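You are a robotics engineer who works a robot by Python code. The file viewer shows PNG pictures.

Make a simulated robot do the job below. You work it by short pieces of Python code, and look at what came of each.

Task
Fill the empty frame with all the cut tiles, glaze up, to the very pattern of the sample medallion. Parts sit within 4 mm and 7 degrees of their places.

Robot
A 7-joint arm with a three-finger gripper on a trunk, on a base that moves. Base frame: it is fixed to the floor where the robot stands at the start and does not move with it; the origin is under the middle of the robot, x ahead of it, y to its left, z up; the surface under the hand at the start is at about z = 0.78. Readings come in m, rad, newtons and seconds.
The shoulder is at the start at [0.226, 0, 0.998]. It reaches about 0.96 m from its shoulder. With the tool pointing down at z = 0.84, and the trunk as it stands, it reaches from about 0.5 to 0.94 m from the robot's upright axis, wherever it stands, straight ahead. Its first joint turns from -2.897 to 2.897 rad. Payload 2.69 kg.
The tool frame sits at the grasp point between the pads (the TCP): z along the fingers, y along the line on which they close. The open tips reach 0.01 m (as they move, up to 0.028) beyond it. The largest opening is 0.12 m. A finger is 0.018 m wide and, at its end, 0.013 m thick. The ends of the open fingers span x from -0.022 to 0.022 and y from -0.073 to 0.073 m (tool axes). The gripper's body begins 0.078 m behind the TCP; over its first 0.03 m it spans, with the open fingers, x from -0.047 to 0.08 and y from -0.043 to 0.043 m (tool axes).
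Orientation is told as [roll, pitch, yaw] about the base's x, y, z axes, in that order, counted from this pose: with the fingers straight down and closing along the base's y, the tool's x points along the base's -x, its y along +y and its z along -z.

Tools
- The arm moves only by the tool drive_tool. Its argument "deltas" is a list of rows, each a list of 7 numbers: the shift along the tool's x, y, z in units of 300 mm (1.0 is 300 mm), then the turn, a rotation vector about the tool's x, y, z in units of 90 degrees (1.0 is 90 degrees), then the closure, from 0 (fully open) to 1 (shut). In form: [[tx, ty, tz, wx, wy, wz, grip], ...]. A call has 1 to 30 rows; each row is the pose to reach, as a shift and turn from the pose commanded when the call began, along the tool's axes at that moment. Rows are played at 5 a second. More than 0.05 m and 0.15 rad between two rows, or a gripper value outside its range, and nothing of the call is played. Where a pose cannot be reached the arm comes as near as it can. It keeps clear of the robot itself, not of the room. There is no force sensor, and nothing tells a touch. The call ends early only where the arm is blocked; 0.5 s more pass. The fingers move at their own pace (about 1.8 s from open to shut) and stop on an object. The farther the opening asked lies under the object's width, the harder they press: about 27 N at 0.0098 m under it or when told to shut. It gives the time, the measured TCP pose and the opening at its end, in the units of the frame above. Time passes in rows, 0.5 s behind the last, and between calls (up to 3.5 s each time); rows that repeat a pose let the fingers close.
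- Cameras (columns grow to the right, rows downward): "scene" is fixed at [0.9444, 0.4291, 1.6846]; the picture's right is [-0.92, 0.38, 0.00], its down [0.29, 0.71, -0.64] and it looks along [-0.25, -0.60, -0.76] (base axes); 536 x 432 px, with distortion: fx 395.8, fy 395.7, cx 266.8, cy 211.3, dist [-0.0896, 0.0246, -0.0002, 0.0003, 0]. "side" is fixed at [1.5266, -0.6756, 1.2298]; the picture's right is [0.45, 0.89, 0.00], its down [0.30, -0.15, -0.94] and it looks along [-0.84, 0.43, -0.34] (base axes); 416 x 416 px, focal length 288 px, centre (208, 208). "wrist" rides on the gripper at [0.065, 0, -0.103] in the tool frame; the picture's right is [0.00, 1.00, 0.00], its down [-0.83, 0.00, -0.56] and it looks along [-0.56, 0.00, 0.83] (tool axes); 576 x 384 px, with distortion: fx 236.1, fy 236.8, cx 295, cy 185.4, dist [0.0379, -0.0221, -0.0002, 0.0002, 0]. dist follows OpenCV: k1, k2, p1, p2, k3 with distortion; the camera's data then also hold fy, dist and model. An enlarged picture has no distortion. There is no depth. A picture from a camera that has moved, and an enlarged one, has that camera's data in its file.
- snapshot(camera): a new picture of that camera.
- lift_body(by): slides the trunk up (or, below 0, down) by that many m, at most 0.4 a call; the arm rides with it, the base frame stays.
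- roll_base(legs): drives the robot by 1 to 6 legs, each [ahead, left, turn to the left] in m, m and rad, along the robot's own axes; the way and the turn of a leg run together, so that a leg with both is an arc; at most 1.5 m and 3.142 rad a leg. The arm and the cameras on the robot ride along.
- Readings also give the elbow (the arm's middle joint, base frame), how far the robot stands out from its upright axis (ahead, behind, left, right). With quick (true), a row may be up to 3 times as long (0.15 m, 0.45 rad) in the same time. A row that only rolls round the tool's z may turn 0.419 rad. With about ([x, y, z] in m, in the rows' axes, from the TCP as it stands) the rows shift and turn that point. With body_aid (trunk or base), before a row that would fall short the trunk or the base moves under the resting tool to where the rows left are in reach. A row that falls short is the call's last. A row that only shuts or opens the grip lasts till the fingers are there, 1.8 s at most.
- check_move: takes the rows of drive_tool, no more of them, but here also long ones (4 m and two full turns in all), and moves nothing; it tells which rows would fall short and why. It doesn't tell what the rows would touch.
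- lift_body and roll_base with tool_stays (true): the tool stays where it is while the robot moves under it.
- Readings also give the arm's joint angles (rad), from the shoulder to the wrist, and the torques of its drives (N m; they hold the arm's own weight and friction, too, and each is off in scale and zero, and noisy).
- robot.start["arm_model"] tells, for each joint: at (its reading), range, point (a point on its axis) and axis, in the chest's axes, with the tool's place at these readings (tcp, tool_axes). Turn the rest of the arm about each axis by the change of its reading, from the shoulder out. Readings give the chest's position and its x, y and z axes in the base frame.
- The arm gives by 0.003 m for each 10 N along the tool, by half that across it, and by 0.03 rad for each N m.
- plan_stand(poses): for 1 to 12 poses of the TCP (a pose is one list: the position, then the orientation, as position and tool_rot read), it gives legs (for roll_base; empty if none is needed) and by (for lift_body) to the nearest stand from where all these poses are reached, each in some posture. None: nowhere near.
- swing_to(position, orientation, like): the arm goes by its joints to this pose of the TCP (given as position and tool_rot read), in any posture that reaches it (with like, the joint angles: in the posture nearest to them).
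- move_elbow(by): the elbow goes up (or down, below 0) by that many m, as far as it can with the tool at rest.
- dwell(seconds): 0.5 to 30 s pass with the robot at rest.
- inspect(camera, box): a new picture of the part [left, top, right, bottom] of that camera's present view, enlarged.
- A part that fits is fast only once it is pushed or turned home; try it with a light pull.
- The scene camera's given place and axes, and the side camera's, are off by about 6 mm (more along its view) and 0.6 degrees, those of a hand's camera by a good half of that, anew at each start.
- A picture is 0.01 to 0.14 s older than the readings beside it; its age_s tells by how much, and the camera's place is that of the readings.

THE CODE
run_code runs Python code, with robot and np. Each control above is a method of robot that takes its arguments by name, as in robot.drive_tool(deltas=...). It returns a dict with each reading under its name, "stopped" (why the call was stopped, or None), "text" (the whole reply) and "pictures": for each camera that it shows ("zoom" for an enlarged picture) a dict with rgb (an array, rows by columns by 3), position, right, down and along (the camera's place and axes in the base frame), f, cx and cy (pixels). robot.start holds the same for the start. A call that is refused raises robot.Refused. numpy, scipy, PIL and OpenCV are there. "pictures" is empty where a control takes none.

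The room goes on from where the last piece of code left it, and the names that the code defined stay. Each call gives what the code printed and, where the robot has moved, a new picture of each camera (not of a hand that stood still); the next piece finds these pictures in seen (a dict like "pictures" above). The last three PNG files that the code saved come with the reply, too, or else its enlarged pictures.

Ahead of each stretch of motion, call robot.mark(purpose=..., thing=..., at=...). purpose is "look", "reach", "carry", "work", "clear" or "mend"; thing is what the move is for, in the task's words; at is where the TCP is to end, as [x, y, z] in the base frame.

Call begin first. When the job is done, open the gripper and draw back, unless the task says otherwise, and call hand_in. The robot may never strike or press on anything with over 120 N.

Request:
begin()

```text
The code runs in /workdir/runs/start0.
time: 0.0
position: [0.5731, 0.0425, 1.037]
tool_rot: [-0.001, -0.002, -0.001]
gripper_width: 0.1202
joint angles: [-1.232, 1.902, 0.983, 2.018, 0.988, 1.909, 2.152]
joint torques: [0.23, 11.88, -8.34, -5.19, -0.13, -0.14, -0.15]
elbow: [0.3656, 0.3032, 1.1345]
trunk travel left (down, up): [-0.575, 0.038]
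robot x, y, heading: [-0.0022, -0.0007, 0.001]
stands out: [0.622, 0.306, 0.374, 0.306]
chest position: [0.1259, -0.0, 0.997]
chest axes: [[1.0, 0.0, 0.0], [0.0, 1.0, 0.0], [0.0, 0.0, 1.0]]
at 0 s; pictures: scene, wrist, side
```

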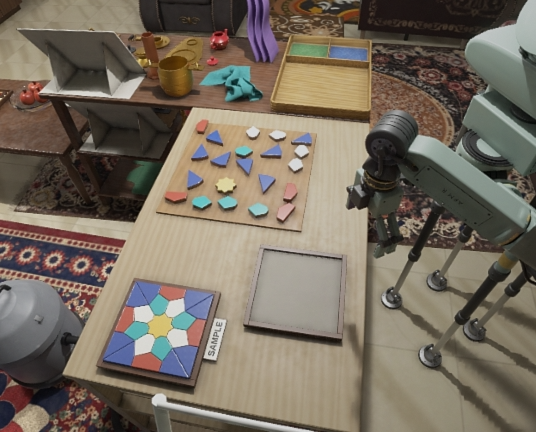

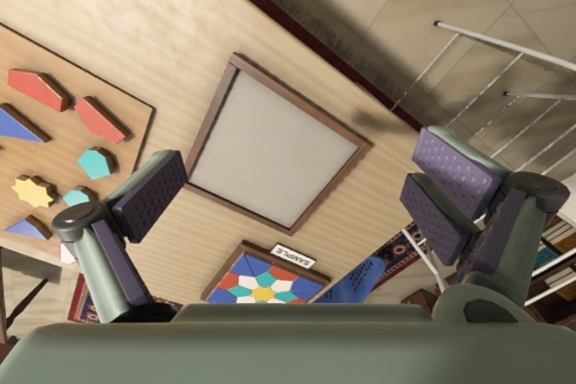

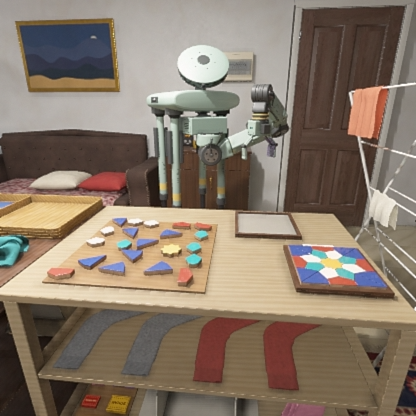

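```python
import json
from PIL import Image
for k,v in robot.start.items():
    if k not in('pictures',): print(k, v)
for k,p in robot.start['pictures'].items():
    print(k,{a:(b if a!='rgb' else b.shape) for a,b in p.items()})
r=robot.inspect(camera='scene',box=[145,105,330,245])
z=r['pictures']['zoom'];print({a:(b if a!='rgb' else b.shape) for a,b in z.items()})
Image.fromarray(z['rgb']).save('a.png')
r=robot.inspect(camera='scene',box=[90,265,235,395])
z2=r['pictures']['zoom'];print({a:(b if a!='rgb' else b.shape) for a,b in z2.items()})
Image.fromarray(z2['rgb']).save('b.png')
r=robot.inspect(camera='scene',box=[230,235,360,350])
z3=r['pictures']['zoom'];
Image.fromarray(z3['rgb']).save('c.png')
```

```text
stopped None
text time: 0.0
position: [0.5731, 0.0425, 1.037]
tool_rot: [-0.001, -0.002, -0.001]
gripper_width: 0.1202
joint angles: [-1.232, 1.902, 0.983, 2.018, 0.988, 1.909, 2.152]
joint torques: [0.23, 11.88, -8.34, -5.19, -0.13, -0.14, -0.15]
elbow: [0.3656, 0.3032, 1.1345]
trunk travel left (down, up): [-0.575, 0.038]
robot x, y, heading: [-0.0022, -0.0007, 0.001]
stands out: [0.622, 0.306, 0.374, 0.306]
chest position: [0.1259, -0.0, 0.997]
chest axes: [[1.0, 0.0, 0.0], [0.0, 1.0, 0.0], [0.0, 0.0, 1.0]]
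time 0.0
position [0.5731, 0.0425, 1.037]
tool_rot [-0.001, -0.002, -0.001]
gripper_width 0.1202
joint angles [-1.232, 1.902, 0.983, 2.018, 0.988, 1.909, 2.152]
joint torques [0.23, 11.88, -8.34, -5.19, -0.13, -0.14, -0.15]
elbow [0.3656, 0.3032, 1.1345]
trunk travel left (down, up) [-0.575, 0.038]
robot x, y, heading [-0.0022, -0.0007, 0.001]
stands out [0.622, 0.306, 0.374, 0.306]
chest position [0.1259, -0.0, 0.997]
chest axes [[1.0, 0.0, 0.0], [0.0, 1.0, 0.0], [0.0, 0.0, 1.0]]
arm_model {'at': [-1.23168, 1.90223, 0.98227, 2.01725, 0.98751, 1.90974, 2.15269], 'range': [[-2.86234, 2.86234], [-1.15192, 2.16421], [-2.56563, 2.56563], [0.03491, 2.56563], [-2.86234, 2.86234], [-2.00713, 2.00713], [-3.00197, 3.00197]], 'point': [[0.1, 0.0, 0.1], [0.1, 0.0, 0.0], [0.134, 0.0963, 0.0351], [0.2388, 0.3052, 0.1357], [0.3195, 0.236, 0.1924], [0.4461, 0.043, 0.2739], [0.4462, 0.043, 0.2039]], 'axis': [[0.0, 0.0, -1.0], [0.943, -0.3327, 0.0], [0.3146, 0.8917, 0.3255], [0.6136, 0.0706, -0.7865], [0.5175, -0.7883, 0.3329], [0.8358, 0.5491, 0.001], [0.001, 0.0003, -1.0]], 'slides': [False, False, False, False, False, False, False], 'tcp': [0.4464, 0.0431, 0.0385], 'tool_axes': [[-1.0, 0.0007, -0.001], [0.0007, 1.0, 0.0003], [0.001, 0.0003, -1.0]]}
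scene {'position': array([0.9444, 0.4291, 1.6846]), 'right': array([-0.9244,  0.3814,  0.    ]), 'down': array([ 0.2915,  0.7066, -0.6448]), 'along': array([-0.2459, -0.5961, -0.7643]), 'f': 395.8, 'cx': 266.8, 'cy': 211.3, 'fy': 395.7, 'dist': array([-0.0896,  0.0246, -0.0002,  0.0003,  0.    ]), 'model': 'radial', 'age_s': 0.091, 'rgb': (432, 536, 3)}
wrist {'position': array([0.5079, 0.0429, 1.1387]), 'right': array([-5.e-03,  1.e+00,  1.e-04]), 'down': array([0.8306, 0.0041, 0.5568]), 'along': array([ 0.5568,  0.003 , -0.8307]), 'f': 236.1, 'cx': 295.0, 'cy': 185.4, 'fy': 236.8, 'dist': array([ 0.0379, -0.0221, -0.0002,  0.0002,  0.    ]), 'model': 'radial', 'age_s': 0.043, 'rgb': (384, 576, 3)}
side {'position': array([ 1.5266, -0.6756,  1.2298]), 'right': array([0.4537, 0.8912, 0.    ]), 'down': array([ 0.2986, -0.152 , -0.9422]), 'along': array([-0.8397,  0.4274, -0.3351]), 'f': 288.0, 'cx': 208.0, 'cy': 208.0, 'age_s': 0.049, 'rgb': (416, 416, 3)}
{'position': array([0.9444, 0.4291, 1.6846]), 'right': array([-0.9244,  0.3814,  0.    ]), 'down': array([ 0.2915,  0.7066, -0.6448]), 'along': array([-0.2459, -0.5961, -0.7643]), 'f': 1132.1, 'cx': 353.5, 'cy': 322.5, 'age_s': 0.091, 'rgb': (434, 536, 3)}
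{'position': array([0.9444, 0.4291, 1.6846]), 'right': array([-0.9244,  0.3814,  0.    ]), 'down': array([ 0.2915,  0.7066, -0.6448]), 'along': array([-0.2459, -0.5961, -0.7643]), 'f': 1255.5, 'cx': 609.3, 'cy': -170.8, 'age_s': 0.091, 'rgb': (434, 536, 3)}
at 0 s; pictures: a.png, b.png, c.png
```

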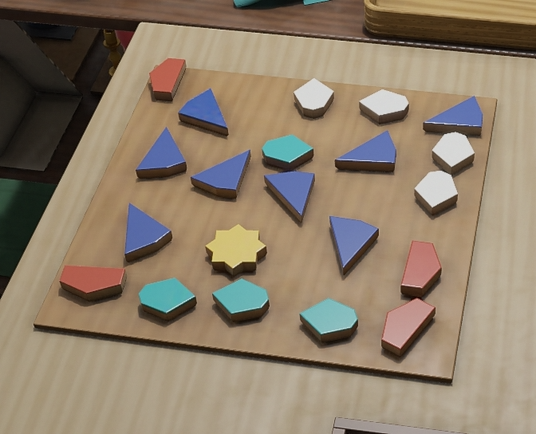

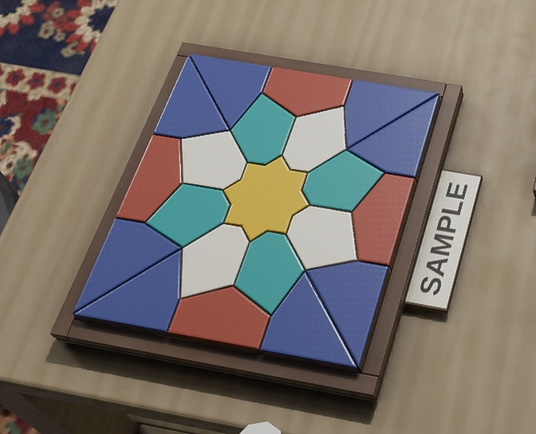

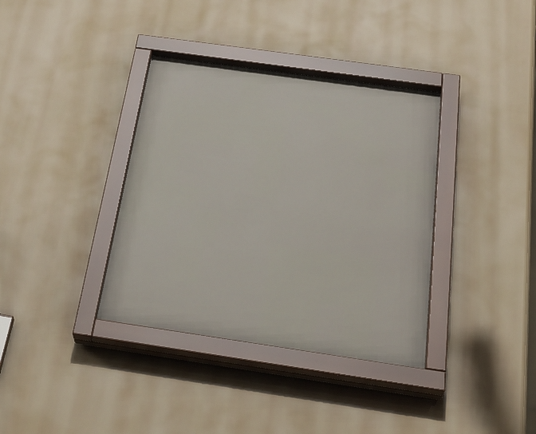

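```python
import time, cv2, pickle
lib = r'''
import numpy as np, cv2
from PIL import Image
def camR(p): return np.array([p['right'],p['down'],p['along']],float)
def proj(p,X):
    X=np.asarray(X,float); c=(X-np.asarray(p['position']))@camR(p).T
    x=c[...,0]/c[...,2]; y=c[...,1]/c[...,2]
    if p.get('dist') is not None:
        k1,k2,p1,p2,k3=p['dist']; r2=x*x+y*y; s=1+k1*r2+k2*r2*r2+k3*r2**3
        x,y=x*s+2*p1*x*y+p2*(r2+2*x*x), y*s+p1*(r2+2*y*y)+2*p2*x*y
    return np.stack([p['f']*x+p['cx'],p.get('fy',p['f'])*y+p['cy']],-1)
def ray(p,uv):
    uv=np.asarray(uv,float); x=(uv[...,0]-p['cx'])/p['f']; y=(uv[...,1]-p['cy'])/p.get('fy',p['f'])
    if p.get('dist') is not None:
        k1,k2,p1,p2,k3=p['dist']; x0,y0=x.copy(),y.copy()
        for _ in range(20):
            r2=x*x+y*y; s=1+k1*r2+k2*r2*r2+k3*r2**3
            x,y=(x0-(2*p1*x*y+p2*(r2+2*x*x)))/s,(y0-(p1*(r2+2*y*y)+2*p2*x*y))/s
    return np.stack([x,y,np.ones_like(x)],-1)@camR(p)
def onz(p,uv,z):
    d=ray(p,uv); o=np.asarray(p['position']); t=(z-o[2])/d[...,2]
    return o+d*t[...,None]
def save(n,a): Image.fromarray(np.ascontiguousarray(a).astype(np.uint8)).save(n)
'''
open('lib.py','w').write(lib); exec(lib)
S0=robot.start['pictures']
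for nm,uv in dict(board=[(191,121),(316,133),(301,231),(156,213)],frame=[(260,247),(347,255),(342,336),(243,322)],sample=[(135,278),(221,291),(195,381),(98,365)]).items():
    print(nm,onz(S0['scene'],uv,0.79).round(4))
t=time.time()
r=robot.inspect(camera='scene',box=[200,150,289,222]); print(time.time()-t, r.keys(), r['text'])
z=r['pictures']['zoom'];print({a:(b if a!='rgb' else b.shape) for a,b in z.items()})
save('a.png',z['rgb'])
r=robot.inspect(camera='side',box=[120,225,189,294])
z=r['pictures']['zoom'];print({a:(b if a!='rgb' else b.shape) for a,b in z.items()})
save('b.png',z['rgb'])
r=robot.inspect(camera='wrist',box=[0,60,192,188])
z=r['pictures']['zoom'];print({a:(b if a!='rgb' else b.shape) for a,b in z.items()})
save('c.png',z['rgb'])
```

```text
board [[ 0.7491 -0.7796  0.79  ]
 [ 0.3547 -0.5398  0.79  ]
 [ 0.5947 -0.1639  0.79  ]
 [ 0.9631 -0.3879  0.79  ]]
frame [[ 0.7229 -0.157   0.79  ]
 [ 0.5144 -0.0419  0.79  ]
 [ 0.6395  0.1548  0.79  ]
 [ 0.8425  0.0319  0.79  ]]
sample [[ 1.0627 -0.189   0.79  ]
 [ 0.865  -0.0682  0.79  ]
 [ 0.9894  0.1233  0.79  ]
 [ 1.1867  0.0082  0.79  ]]
1.1334576606750488 dict_keys(['stopped', 'text', '6.00 times; it has an f, cx and cy of its own', 'pictures']) 6.00 times; it has an f, cx and cy of its own
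{'position': array([0.9444, 0.4291, 1.6846]), 'right': array([-0.9244,  0.3814,  0.    ]), 'down': array([ 0.2915,  0.7066, -0.6448]), 'along': array([-0.2459, -0.5961, -0.7643]), 'f': 2373.6, 'cx': 402.5, 'cy': 369.4, 'age_s': 0.091, 'rgb': (434, 536, 3)}
{'position': array([ 1.5266, -0.6756,  1.2298]), 'right': array([0.4537, 0.8912, 0.    ]), 'down': array([ 0.2986, -0.152 , -0.9422]), 'along': array([-0.8397,  0.4274, -0.3351]), 'f': 1736.4, 'cx': 530.6, 'cy': -102.5, 'age_s': 0.049, 'rgb': (416, 416, 3)}
{'position': array([0.5079, 0.0429, 1.1387]), 'right': array([-5.e-03,  1.e+00,  1.e-04]), 'down': array([0.8306, 0.0041, 0.5568]), 'along': array([ 0.5568,  0.003 , -0.8307]), 'f': 696.2, 'cx': 875.8, 'cy': 373.3, 'age_s': 0.043, 'rgb': (384, 576, 3)}
at 0 s; pictures: a.png, b.png, c.png
```

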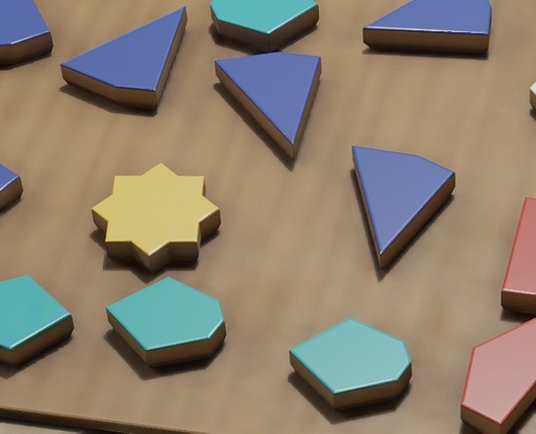

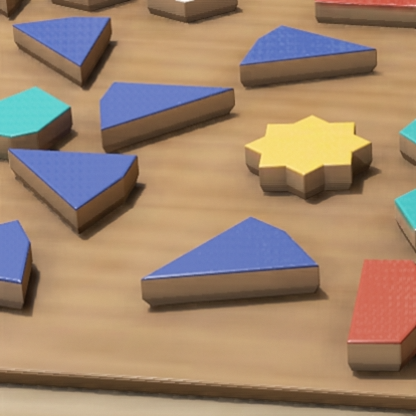

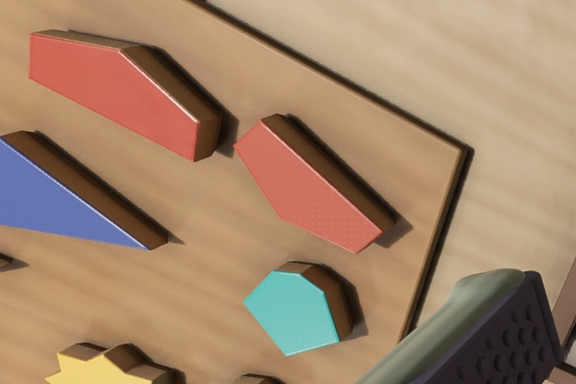

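```python
lib2 = r'''
def tiles_for(robot,cam,box,zoom=6,ov=0.12):
    W,H={'scene':(536,432),'side':(416,416),'wrist':(576,384)}[cam]
    w,h=W/zoom,H/zoom
    l,t,r,b=box
    nx=max(1,int(np.ceil((r-l-w)/(w*(1-ov))))+1); ny=max(1,int(np.ceil((b-t-h)/(h*(1-ov))))+1)
    out=[]
    for y in (np.linspace(t,b-h,ny) if ny>1 else [(t+b-h)/2]):
        for x in (np.linspace(l,r-w,nx) if nx>1 else [(l+r-w)/2]):
            x=min(max(x,0),W-w); y=min(max(y,0),H-h)
            out.append(robot.inspect(camera=cam,box=[int(round(x)),int(round(y)),int(round(x))+int(w),int(round(y))+int(h)])['pictures']['zoom'])
    return out
def stitch(zs,f=None):
    f=f or float(np.median([z['f'] for z in zs]))
    x0=min(-z['cx']/z['f'] for z in zs); x1=max((z['rgb'].shape[1]-1-z['cx'])/z['f'] for z in zs)
    y0=min(-z['cy']/z['f'] for z in zs); y1=max((z['rgb'].shape[0]-1-z['cy'])/z['f'] for z in zs)
    cx,cy=-x0*f,-y0*f; W,H=int((x1-x0)*f),int((y1-y0)*f)
    acc=np.zeros((H,W,3),np.float32); ws=np.zeros((H,W),np.float32)
    for z in zs:
        s=f/z['f']; M=np.array([[s,0,cx-z['cx']*s],[0,s,cy-z['cy']*s]])
        h,w=z['rgb'].shape[:2]
        wy=np.minimum(np.arange(h),np.arange(h)[::-1]); wx=np.minimum(np.arange(w),np.arange(w)[::-1])
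        wt=(np.clip(np.minimum.outer(wy,wx)-1,0,25).astype(np.float32))**2
        a=cv2.warpAffine(z['rgb'].astype(np.float32),M,(W,H),flags=cv2.INTER_CUBIC,borderMode=cv2.BORDER_REPLICATE); b=cv2.warpAffine(wt,M,(W,H))
        acc+=a*b[...,None]; ws+=b
    p={k:zs[0][k] for k in('position','right','down','along')}
    p.update(f=f,cx=cx,cy=cy,rgb=np.clip(acc/np.maximum(ws,1e-6)[...,None],0,255).astype(np.uint8))
    return p
def mosaic(robot,cam,box,zoom=6): return stitch(tiles_for(robot,cam,box,zoom))
def ortho(p,c,half,z,res=0.0005,ang=0.0):
    # picture up = +x (turned by ang), picture left = +y
    n=int(2*half/res); s=(np.arange(n)-(n-1)/2)*res
    U,V=np.meshgrid(s,s); a=-V; b=-U
    X=np.stack([c[0]+a*np.cos(ang)-b*np.sin(ang),c[1]+a*np.sin(ang)+b*np.cos(ang),np.full_like(a,z)],-1)
    uv=proj(p,X).astype(np.float32)
    return cv2.remap(p['rgb'],uv[...,0],uv[...,1],cv2.INTER_CUBIC)
'''
open('lib2.py','w').write(lib2); exec(lib2)
t=time.time()
Msc=mosaic(robot,'scene',[85,105,375,400])
Msd=mosaic(robot,'side',[35,200,400,305])
Mw0=mosaic(robot,'wrist',[0,0,576,330],zoom=4)
print(time.time()-t,Msc['rgb'].shape,Msd['rgb'].shape,Mw0['rgb'].shape)
pickle.dump((Msc,Msd,Mw0),open('m0.pkl','wb'))
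save('a.png',Msc['rgb']);save('b.png',Msd['rgb']);save('c.png',Mw0['rgb'])
```

```text
45.70088505744934 (1795, 1773, 3) (632, 2199, 3) (1357, 2371, 3)
at 0 s; pictures: a.png
```

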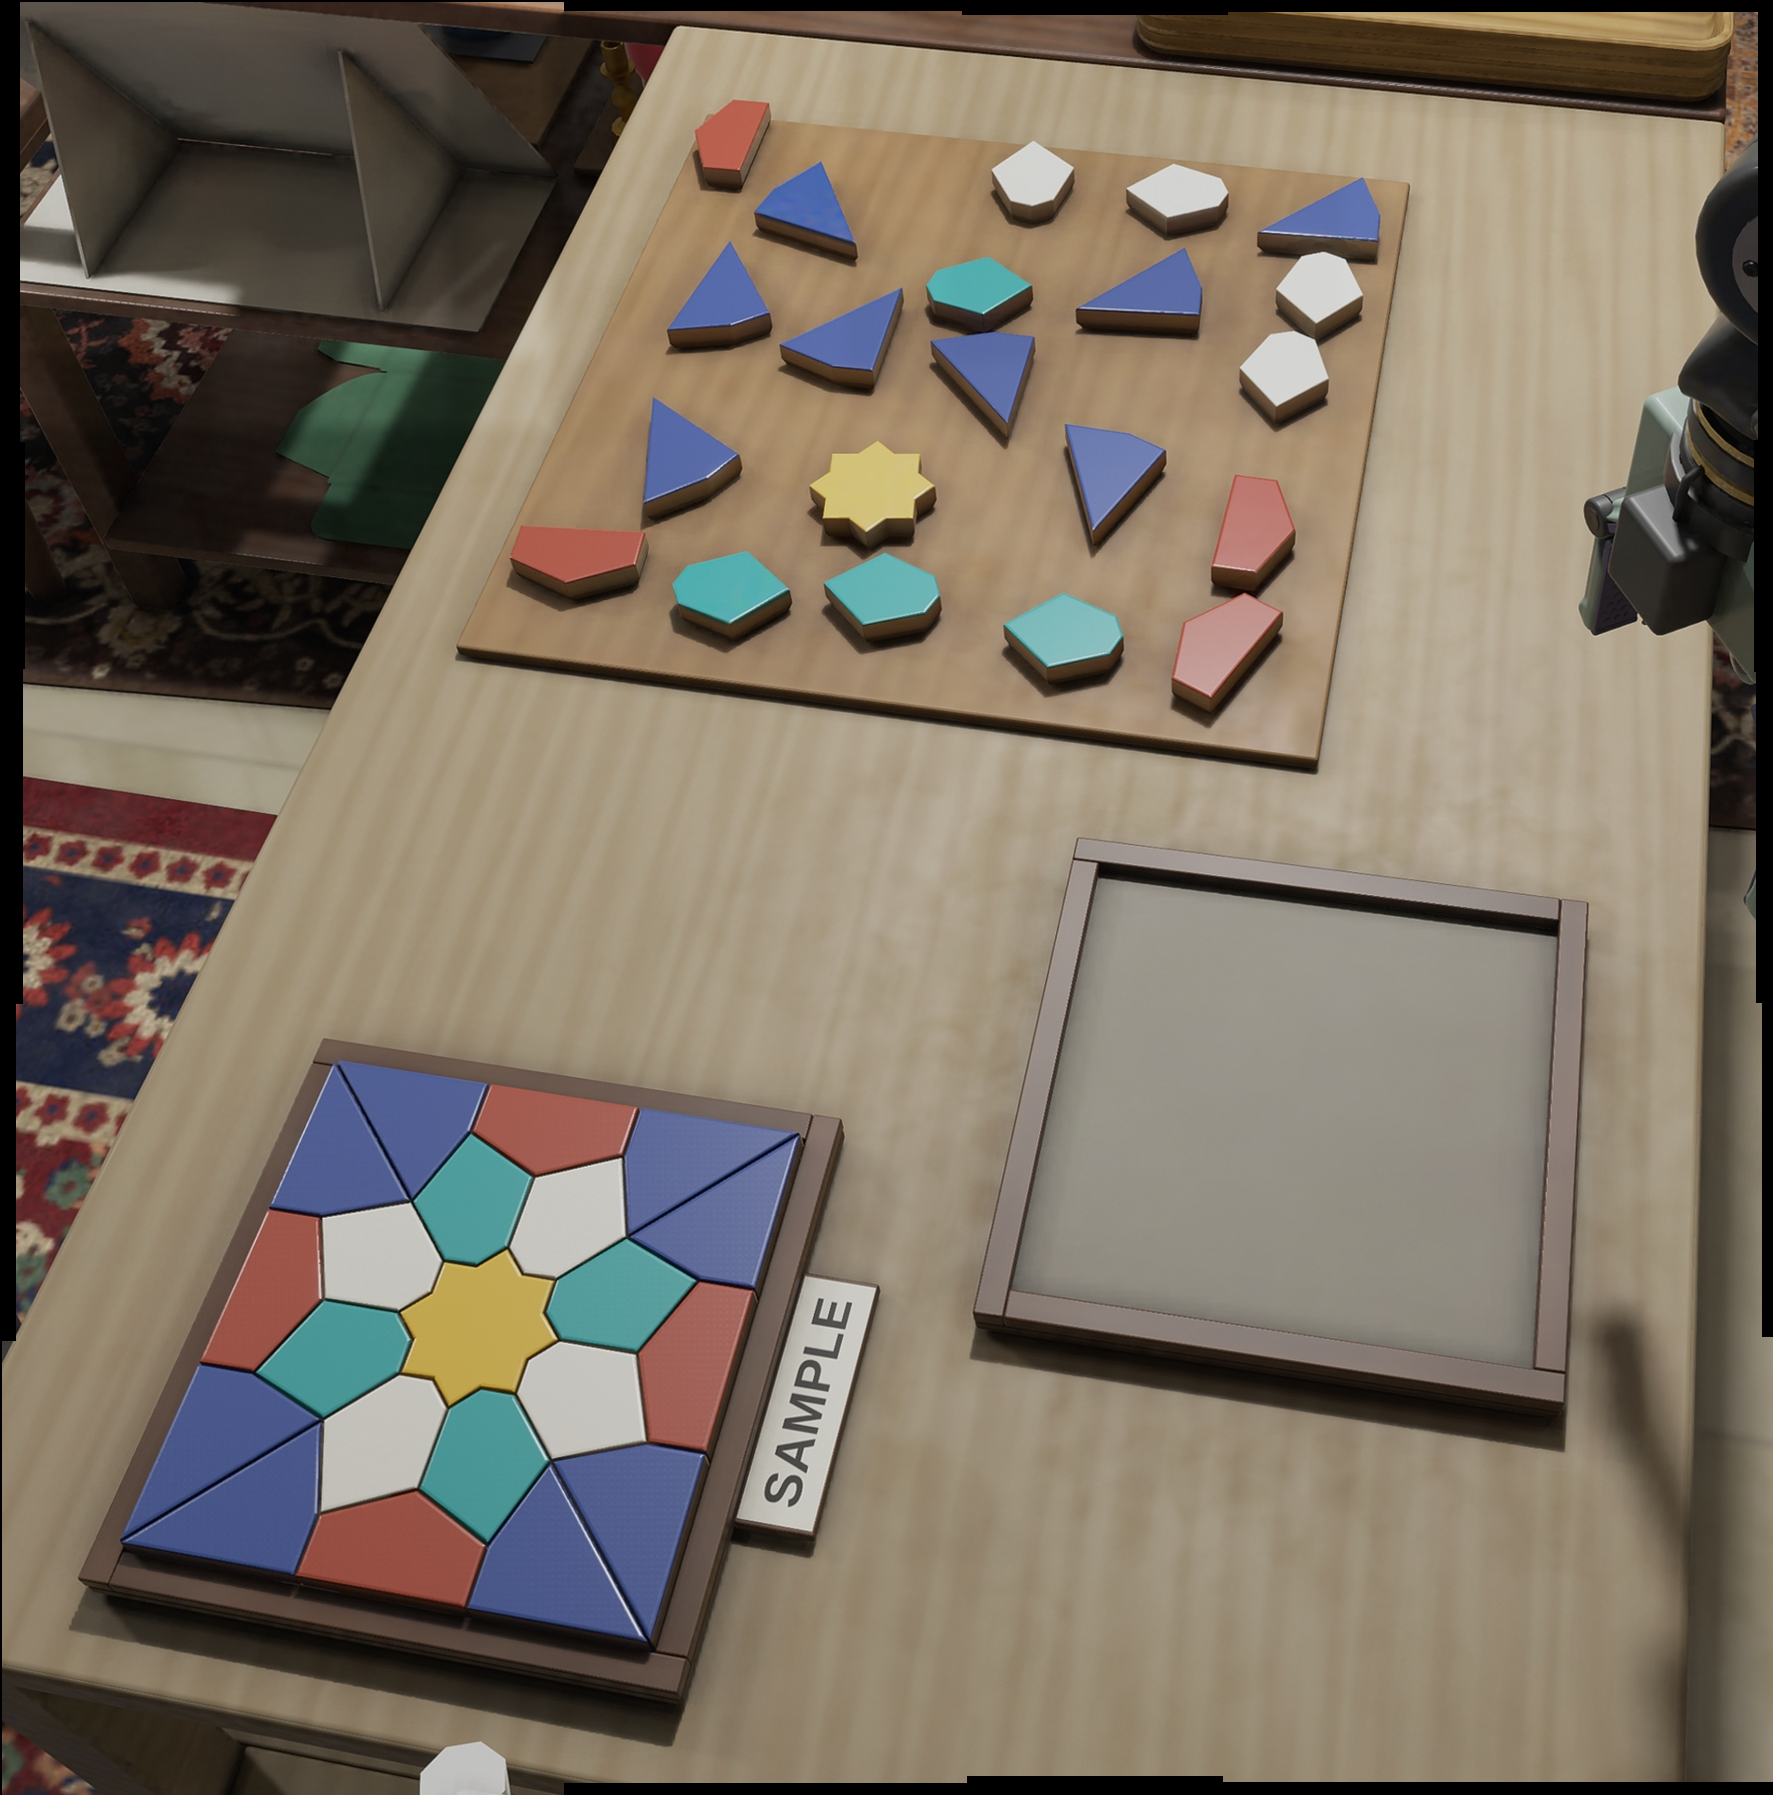

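View /workdir/runs/start0/b.png

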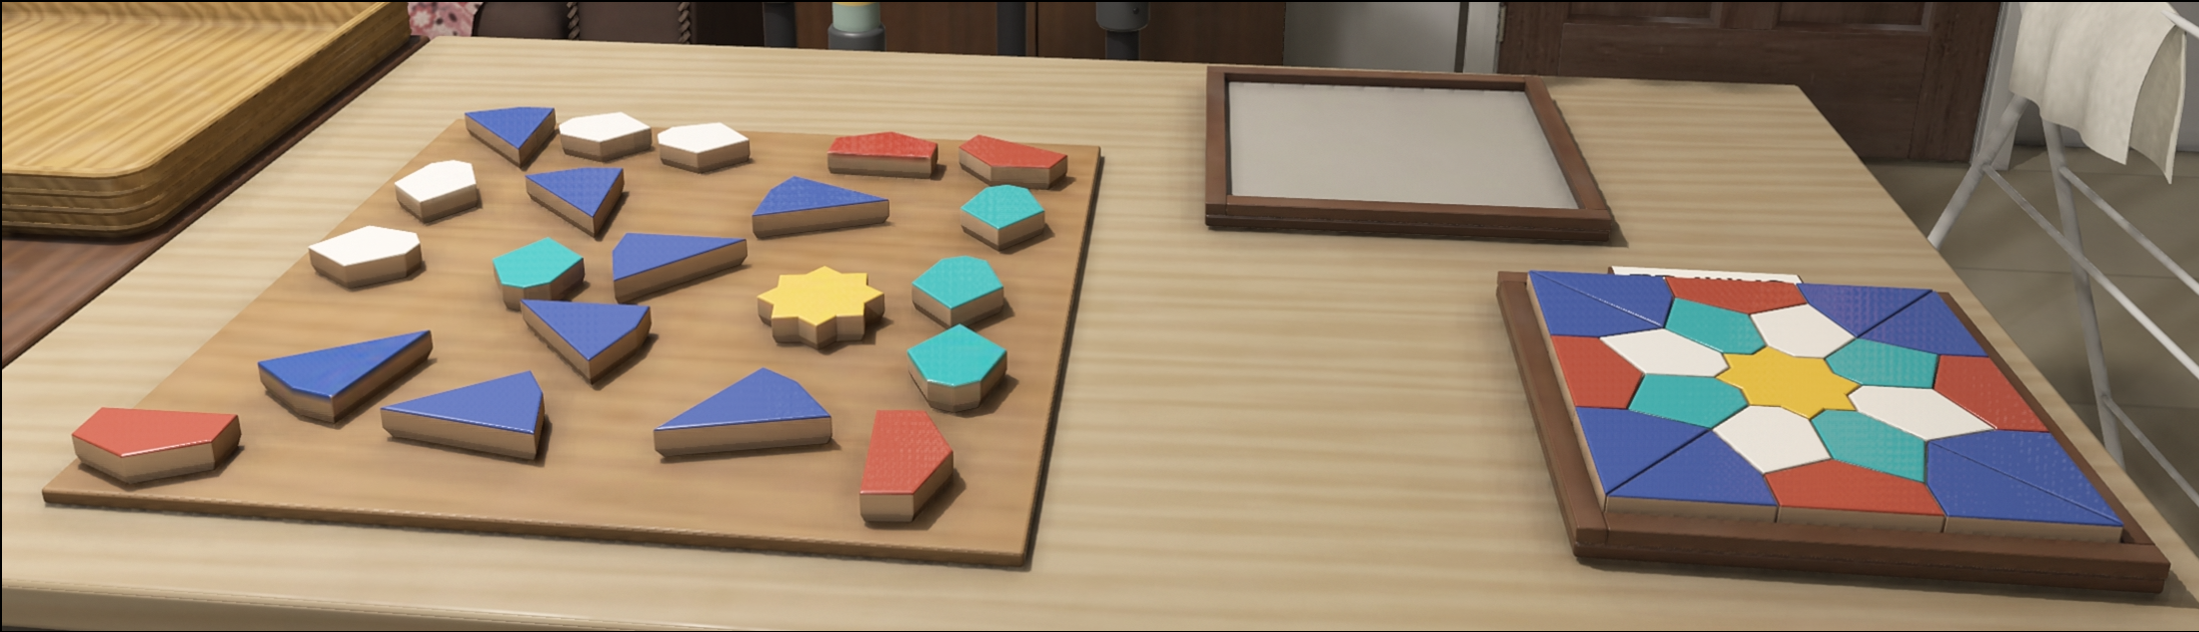

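View /workdir/runs/start0/c.png

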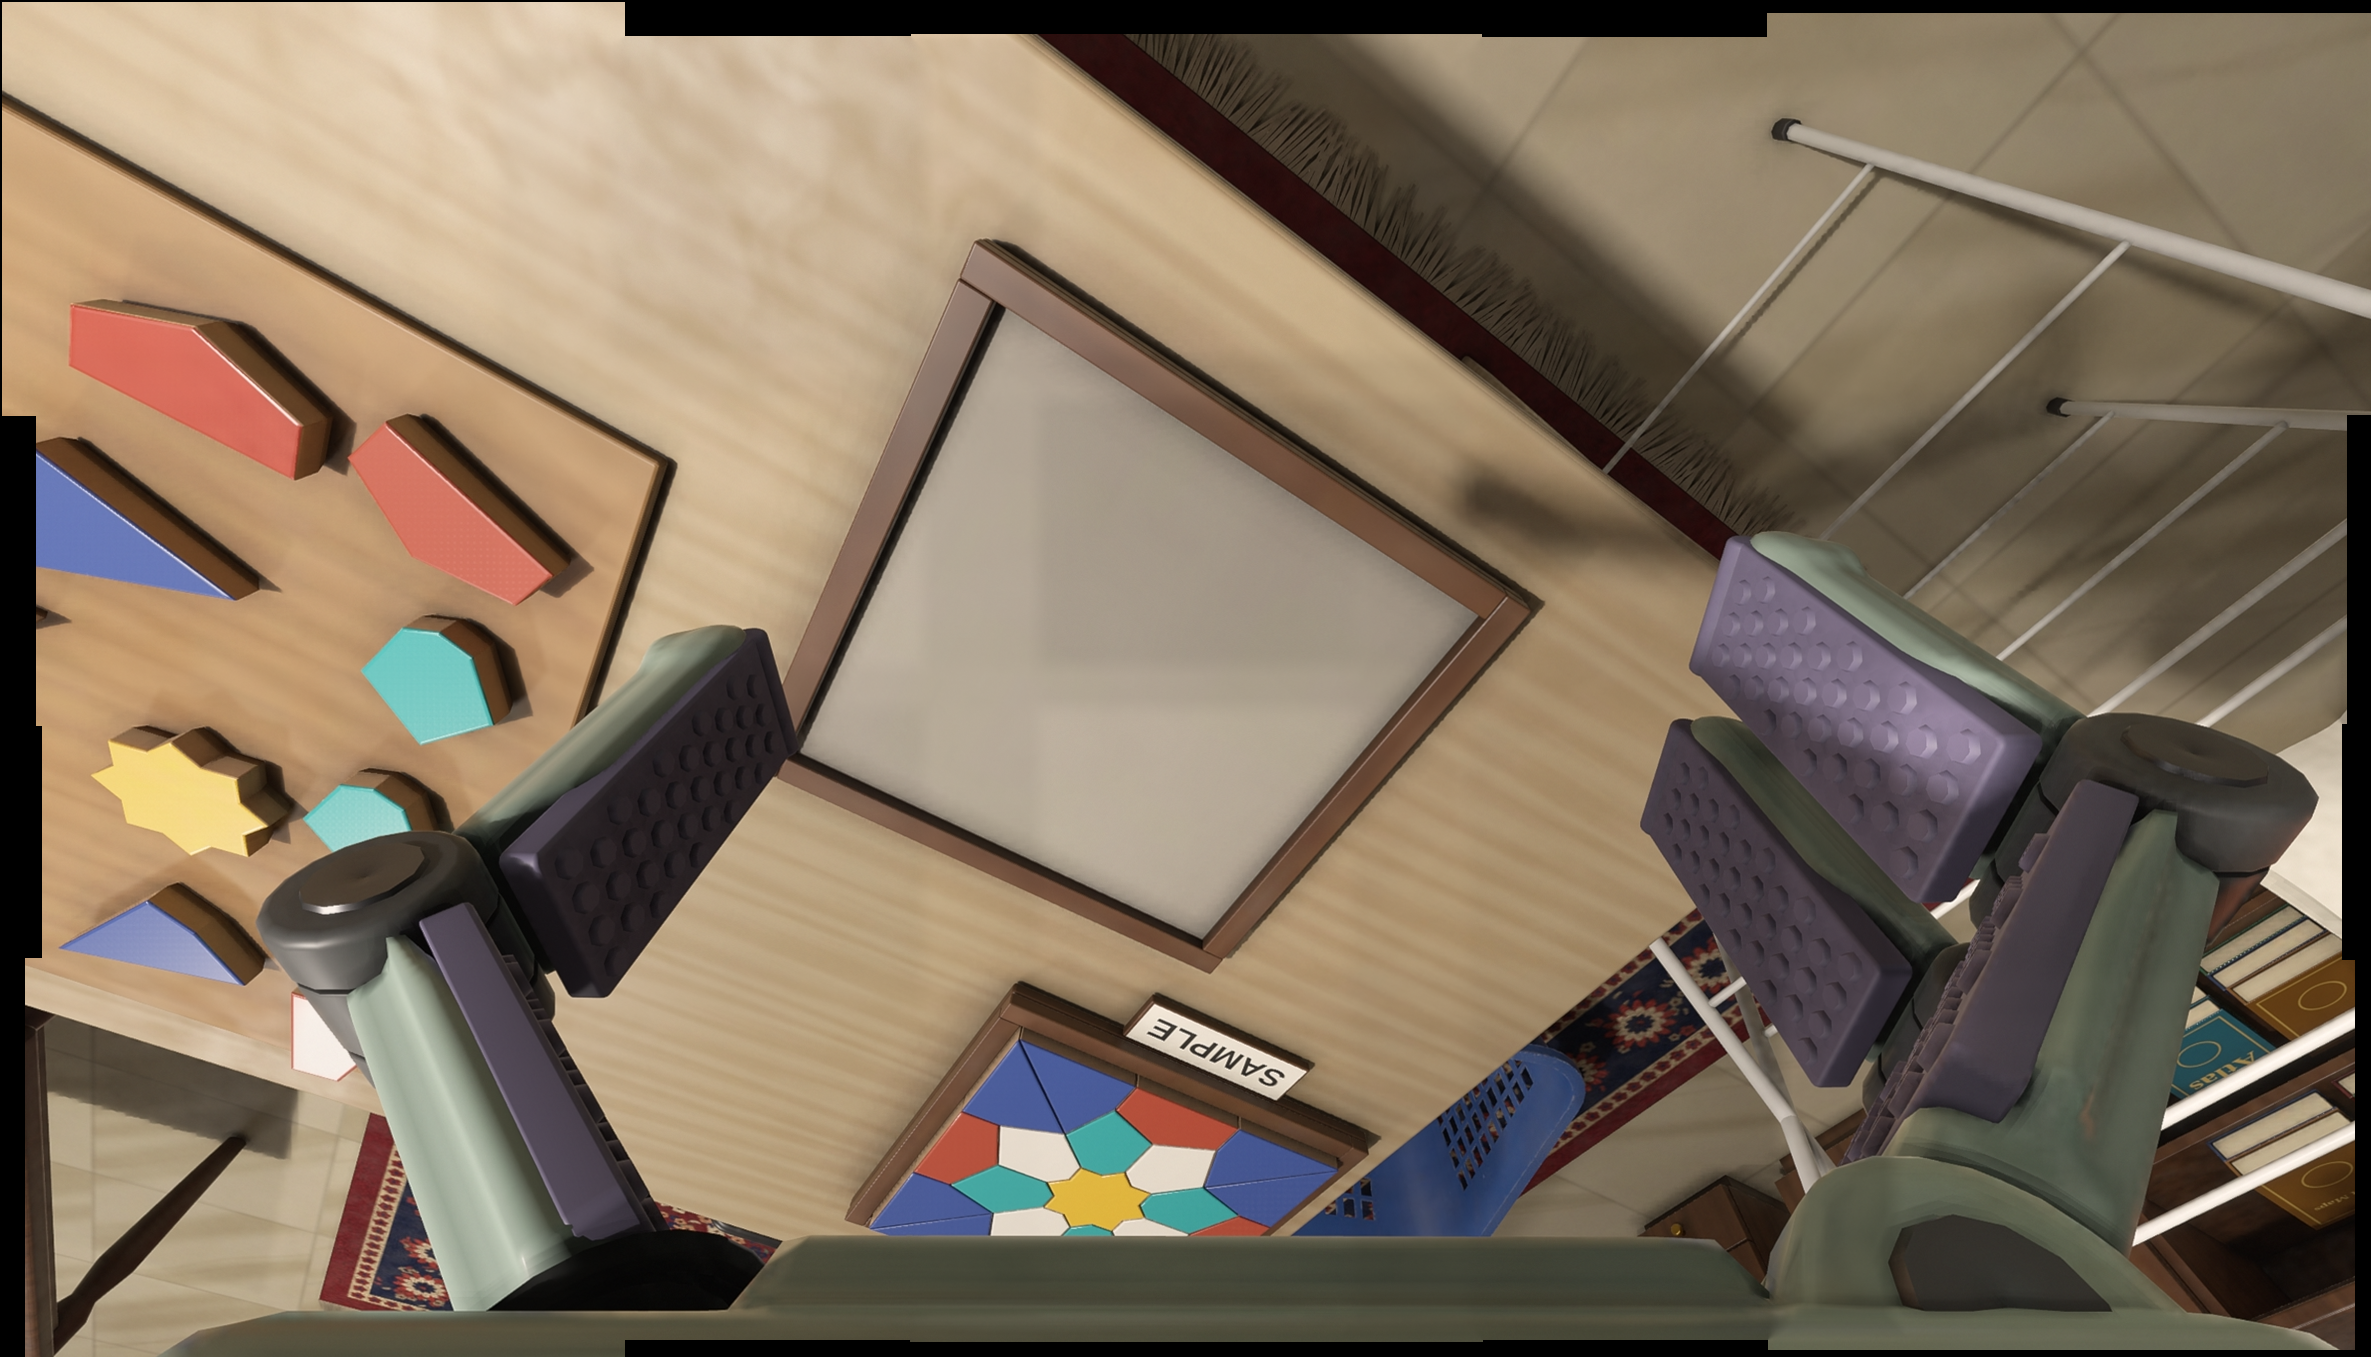

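```python
from scipy.optimize import least_squares
from scipy.spatial.transform import Rotation as Rot
pts={ # name: (group, scene, side, wrist)
'fA':('f',(1078,838),(1205,204),None),'fB':('f',(1588,902),(1207,67),(978,240)),'fC':('f',(1564,1402),(1538,76),(1530,607)),'fD':('f',(974,1311),(1611,218),(1212,972)),
'fiB':('f',(1558,920),(1225,73),(996,302)),'fiC':('f',(1534,1368),(1523,82),(1479,616)),'fiD':('f',(1010,1290),(1579,209),(1202,946)),'fiA':('f',(1098,863),(1226,196),(800,752)),
'sTL':('s',(337,1063),(1607,494),None),'sTR':('s',(800,1135),(1530,271),(1022,1040)),'sBR':('s',(651,1642),(1932,290),(1338,1170)),'sBL':('s',(122,1541),(2120,524),None),
's1':('s',(627,1237),(1665,327),(1068,1136)),'s2':('s',(551,1461),(1855,337),(1205,1185)),'s3':('s',(412,1200),(1713,430),None),'s4':('s',(322,1419),(1927,441),None),
'bBL':('b',(457,648),(1026,555),None),'bBR':('b',(1318,760),(1100,147),(660,463)),'bTR':('b',(1410,183),(465,119),None),
'r1':('t',(1236,475),(829,151),(70,366)),'r2':('t',(1213,570),(937,153),(296,479)),'r3':('t',(1295,529),(890,131),(196,328)),
'r4':('t',(1282,610),(977,135),(388,421)),'r5':('t',(1210,697),(1067,154),(554,577)),'r6':('t',(1173,680),(1051,168),(517,604)),
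't1':('t',(1004,633),(1000,228),(421,744)),'t2':('t',(1063,594),(961,210),(362,670)),'t3':('t',(1050,670),(1044,210),(493,725)),
'b1':('t',(1093,530),(888,202),(235,600)),'b2':('t',(653,398),(654,432),(60,947)),'b3':('t',(644,502),(831,415),(245,985)),
'r7':('t',(733,100),(73,435),None),'r8':('t',(740,174),(237,414),None),'b4':('t',(730,242),(381,408),None),'b5':('t',(1362,178),(465,115),None),
'w1':('t',(1033,141),(309,252),None),'r9':('t',(521,526),(861,492),None)}
cams=[Msc,Msd,Mw0]
def adj(p,d):
    q=dict(p); R=Rot.from_rotvec(d[3:]).as_matrix()
    q['position']=np.asarray(p['position'])+d[:3]
    for k in('right','down','along'): q[k]=R@np.asarray(p[k])
    return q
names=list(pts); G=['f','s','b','t']
x0=np.concatenate([np.zeros(18),[0.795,0.80,0.785,0.80]]+[onz(Msc,pts[n][1],0.795)[:2] for n in names])
sig=np.array([[.006]*3+[.0105]*3,[.006]*3+[.0105]*3,[.0035]*3+[.006]*3]).ravel()/1.5
def res(x,show=False):
    cs=[adj(cams[i],x[6*i:6*i+6]) for i in range(3)]; out=[x[:18]/sig]
    for j,n in enumerate(names):
        X=np.r_[x[22+2*j:24+2*j],x[18+G.index(pts[n][0])]]
        e=[]
        for i in range(3):
            if pts[n][1+i] is not None: e.append(proj(cs[i],X)-pts[n][1+i])
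        out+= [a/1.5 for a in e]
        if show: print(n,X.round(4),np.round(e,1).tolist())
    return np.concatenate(out)
sol=least_squares(res,x0,loss='soft_l1',x_scale='jac'); res(sol.x,True)
print(sol.x[:18].reshape(3,6).round(4),sol.x[18:22])
C0=[adj(cams[i],sol.x[6*i:6*i+6]) for i in range(3)]
P0={n:np.r_[sol.x[22+2*j:24+2*j],sol.x[18+G.index(pts[n][0])]] for j,n in enumerate(names)}
for a,b in[('fA','fB'),('fB','fC'),('fC','fD'),('fD','fA'),('fiA','fiB'),('fiB','fiC'),('fiC','fiD'),('fiD','fiA'),('sTL','sTR'),('sTR','sBR'),('sBR','sBL'),('sBL','sTL')]:
    d=P0[b]-P0[a]; print(a,b,np.linalg.norm(d).round(4),np.degrees(np.arctan2(d[1],d[0])).round(2))
```

```text
fA [ 0.7346 -0.1614  0.7949] [[0.1, -0.2], [0.2, 0.1]]
fB [ 0.5363 -0.0352  0.7949] [[0.1, 1.3], [0.1, -0.5], [-0.7, -0.0]]
fC [0.6612 0.1628 0.7949] [[0.8, -0.4], [0.2, 0.8], [-0.1, 0.7]]
fD [0.8605 0.0376 0.7949] [[0.2, 1.9], [-0.5, 1.5], [-1.1, -0.6]]
fiB [ 0.5539 -0.0317  0.7949] [[-0.2, 2.4], [-0.5, 0.4], [-0.4, -0.3]]
fiC [0.6651 0.1451 0.7949] [[-0.2, -2.8], [-0.2, 0.5], [4.2, 0.6]]
fiD [0.8431 0.0334 0.7949] [[0.7, -2.4], [4.7, 0.6], [0.3, 0.4]]
fiA [ 0.7305 -0.1435  0.7949] [[3.0, 0.9], [0.8, -0.3], [-11.8, 2.5]]
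sTL [ 1.0754 -0.1744  0.8037] [[-0.2, -0.4], [0.3, -0.5]]
sTR [ 0.9015 -0.0612  0.8037] [[-0.4, 0.4], [-0.0, -0.6], [-0.3, -0.6]]
sBR [1.0141 0.1127 0.8037] [[-0.8, -1.0], [0.5, -1.3], [1.3, -1.1]]
sBL [ 1.1884e+00 -1.1000e-03  8.0370e-01] [[0.3, -0.5], [0.8, -0.2]]
s1 [ 0.9808 -0.0445  0.8037] [[-0.2, 2.0], [-0.5, 1.0], [-0.9, -2.4]]
s2 [1.0312 0.0332 0.8037] [[0.9, -0.3], [1.0, 0.2], [-0.5, 0.9]]
s3 [ 1.0591 -0.0964  0.8037] [[-1.0, 1.4], [-2.4, -0.8]]
s4 [ 1.1102 -0.0181  0.8037] [[-0.2, 0.5], [-0.6, 0.2]]
bBL [ 0.9776 -0.4023  0.7855] [[-0.7, 0.6], [-0.5, -0.9]]
bBR [ 0.6093 -0.1637  0.7855] [[-0.3, -0.1], [-0.2, -1.1], [0.2, 0.0]]
bTR [ 0.3715 -0.5275  0.7855] [[0.4, 4.5], [-1.4, 0.5]]
r1 [ 0.5733 -0.3387  0.8018] [[-0.7, 0.0], [-1.0, 0.7], [0.7, -0.8]]
r2 [ 0.6106 -0.2835  0.8018] [[0.4, -1.7], [-4.4, 3.9], [2.5, -0.1]]
r3 [ 0.5617 -0.2908  0.8018] [[-0.4, 0.9], [1.8, 1.0], [-0.8, -0.3]]
r4 [ 0.591  -0.2432  0.8018] [[0.7, 1.7], [1.0, -0.4], [-1.8, 0.6]]
r5 [ 0.6468 -0.2077  0.8018] [[-0.4, 0.9], [0.4, 1.3], [-0.4, -0.7]]
r6 [ 0.6582 -0.2257  0.8018] [[0.1, -1.1], [-0.8, -0.8], [0.9, 0.4]]
t1 [ 0.7214 -0.2909  0.8018] [[0.5, -7.5], [-0.8, 0.4], [2.1, 0.3]]
t2 [ 0.6867 -0.299   0.8018] [[0.0, -0.9], [-0.1, -2.0], [0.3, 0.4]]
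t3 [ 0.7112 -0.257   0.8018] [[-1.4, -2.6], [0.2, -0.1], [1.2, -1.5]]
b1 [ 0.6569 -0.3324  0.8018] [[-0.3, 0.6], [-0.0, -2.2], [-0.4, 0.2]]
b2 [ 0.8391 -0.5213  0.8018] [[-0.3, -0.7], [0.6, -1.6], [-0.5, 1.1]]
b3 [ 0.8642 -0.4459  0.8018] [[0.6, 1.0], [-0.2, 1.2], [-0.2, -0.1]]
r7 [ 0.723  -0.7565  0.8018] [[0.2, 0.3], [-0.1, 0.2]]
r8 [ 0.7388 -0.689   0.8018] [[0.3, -3.6], [0.8, 1.2]]
b4 [ 0.7629 -0.6292  0.8018] [[0.2, -0.9], [0.4, 0.5]]
b5 [ 0.4038 -0.53    0.8018] [[-0.4, -0.4], [0.3, -1.2]]
w1 [ 0.569  -0.6424  0.8018] [[-0.7, 0.3], [-0.2, -4.1]]
r9 [ 0.9275 -0.4559  0.8018] [[0.6, 0.2], [-0.0, 0.9]]
[[-0.0043  0.0013  0.0002 -0.0043 -0.0242 -0.0041]
 [ 0.0008  0.0005  0.0032 -0.0026 -0.0042 -0.002 ]
 [ 0.0008 -0.0006 -0.001   0.0012  0.0033 -0.0009]] [0.7949376  0.8037226  0.78546602 0.80182241]
fA fB 0.2351 147.55
fB fC 0.2341 57.74
fC fD 0.2353 -32.14
fD fA 0.2354 -122.31
fiA fiB 0.209 147.66
fiB fiC 0.2089 57.85
fiC fiD 0.2102 -32.13
fiD fiA 0.2097 -122.49
sTL sTR 0.2075 146.95
sTR sBR 0.2072 57.07
sBR sBL 0.2081 -33.13
sBL sTL 0.2069 -123.11
at 0 s; pictures: none, as the robot has not moved
```

```python
sc=np.mean([P0[k] for k in('sTL','sTR','sBR','sBL')],0); sa=np.radians(-33.03)
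fc=np.mean([P0[k] for k in('fA','fB','fC','fD')],0); fa=np.radians(-32.26)
print(sc,fc)
save('a.png',ortho(C0[0],sc,0.125,0.8037,0.0002,sa))
bc=np.array([0.675,-0.465])
save('b.png',ortho(C0[0],bc,0.25,0.8018,0.0004,np.radians(-33)))
```

```text
[ 1.04482686 -0.0309951   0.8037226 ] [0.69815157 0.00094503 0.7949376 ]
at 0 s; pictures: a.png, b.png
```

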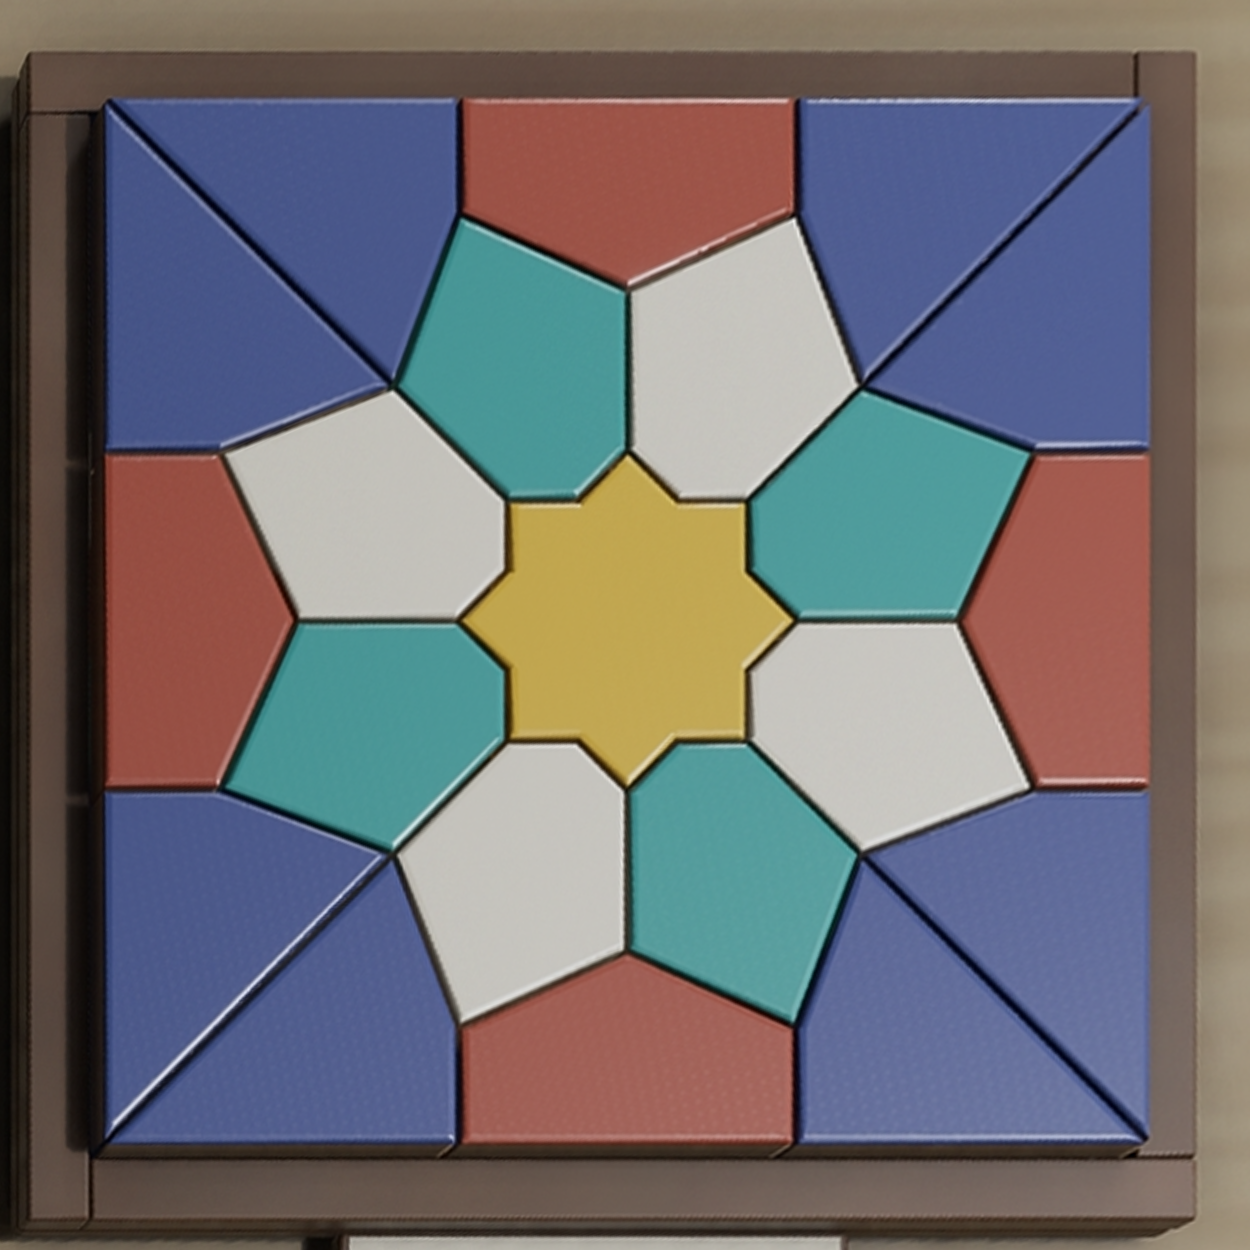

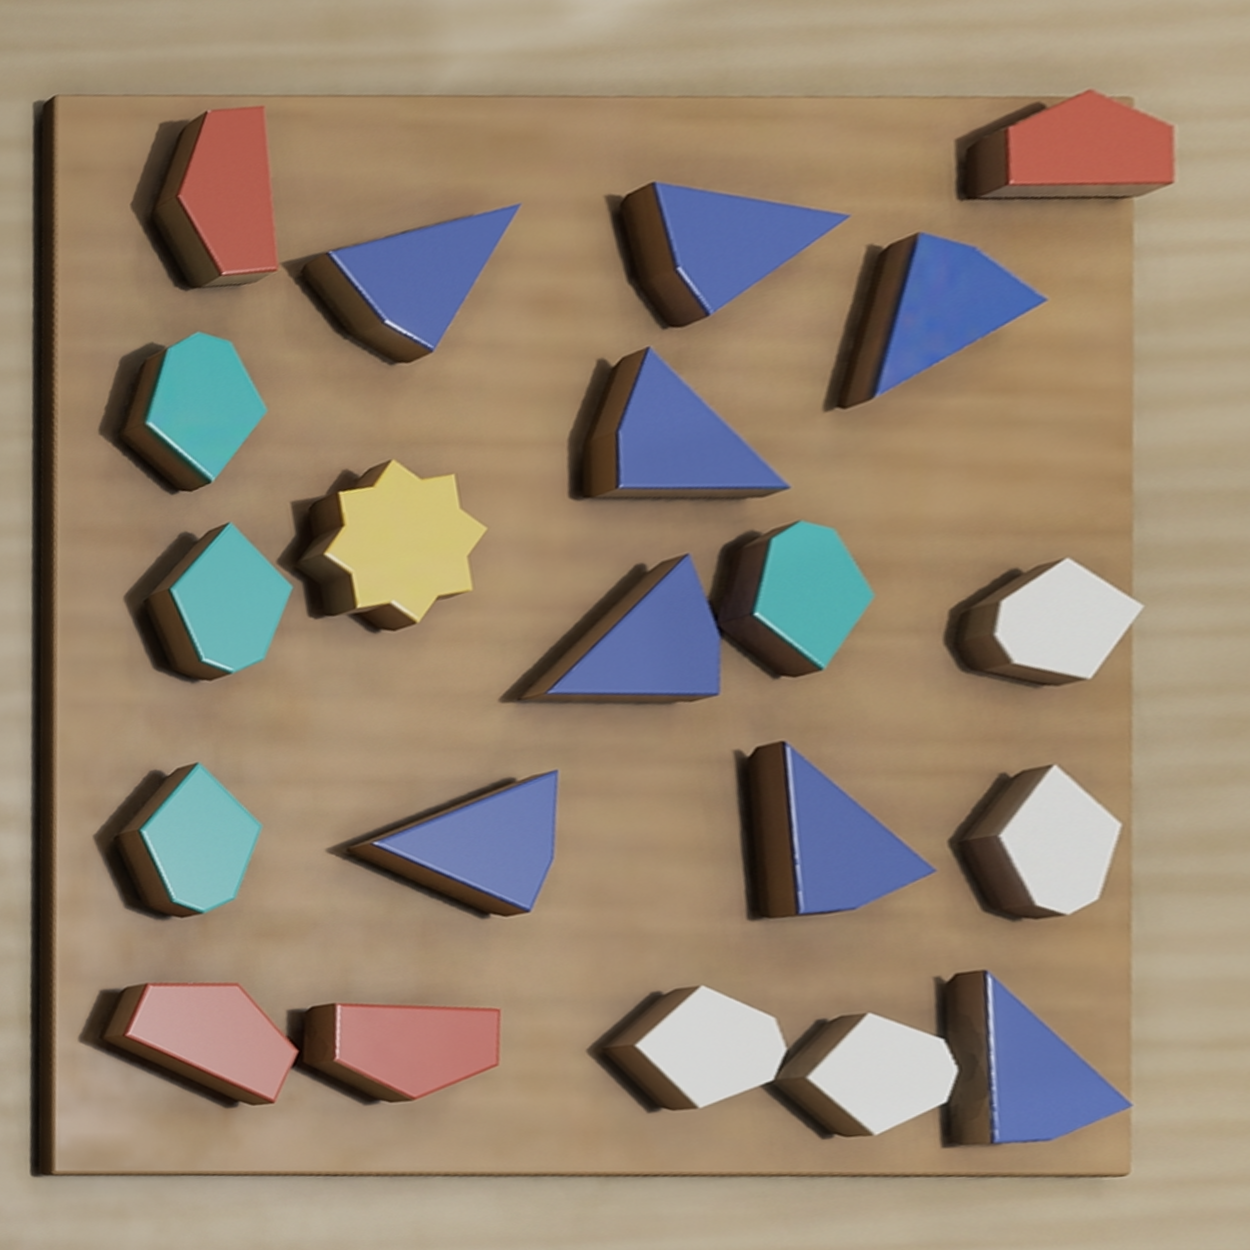

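```python
Mr=mosaic(robot,'scene',[330,0,536,432],zoom=2.5)
save('a.png',Mr['rgb'])
Ms=mosaic(robot,'side',[0,30,416,416],zoom=2.5)
save('b.png',Ms['rgb'])
tb=onz(C0[0],[(1722,122),(1686,1780),(675,28),(0,1365),(0,1665),(700,1790)],0.7795)
A=np.radians(-33); Rt=np.array([[np.cos(A),np.sin(A)],[-np.sin(A),np.cos(A)]])
print(tb.round(3)); print((tb[:,:2]@Rt.T).round(3))
```

```text
[[ 0.164 -0.511  0.78 ]
 [ 0.686  0.296  0.78 ]
 [ 0.73  -0.877  0.78 ]
 [ 1.232 -0.105  0.78 ]
 [ 1.244  0.016  0.78 ]
 [ 1.013  0.161  0.78 ]]
[[ 0.416 -0.339]
 [ 0.414  0.622]
 [ 1.09  -0.337]
 [ 1.091  0.583]
 [ 1.034  0.691]
 [ 0.762  0.687]]
at 0 s; pictures: a.png, b.png
```

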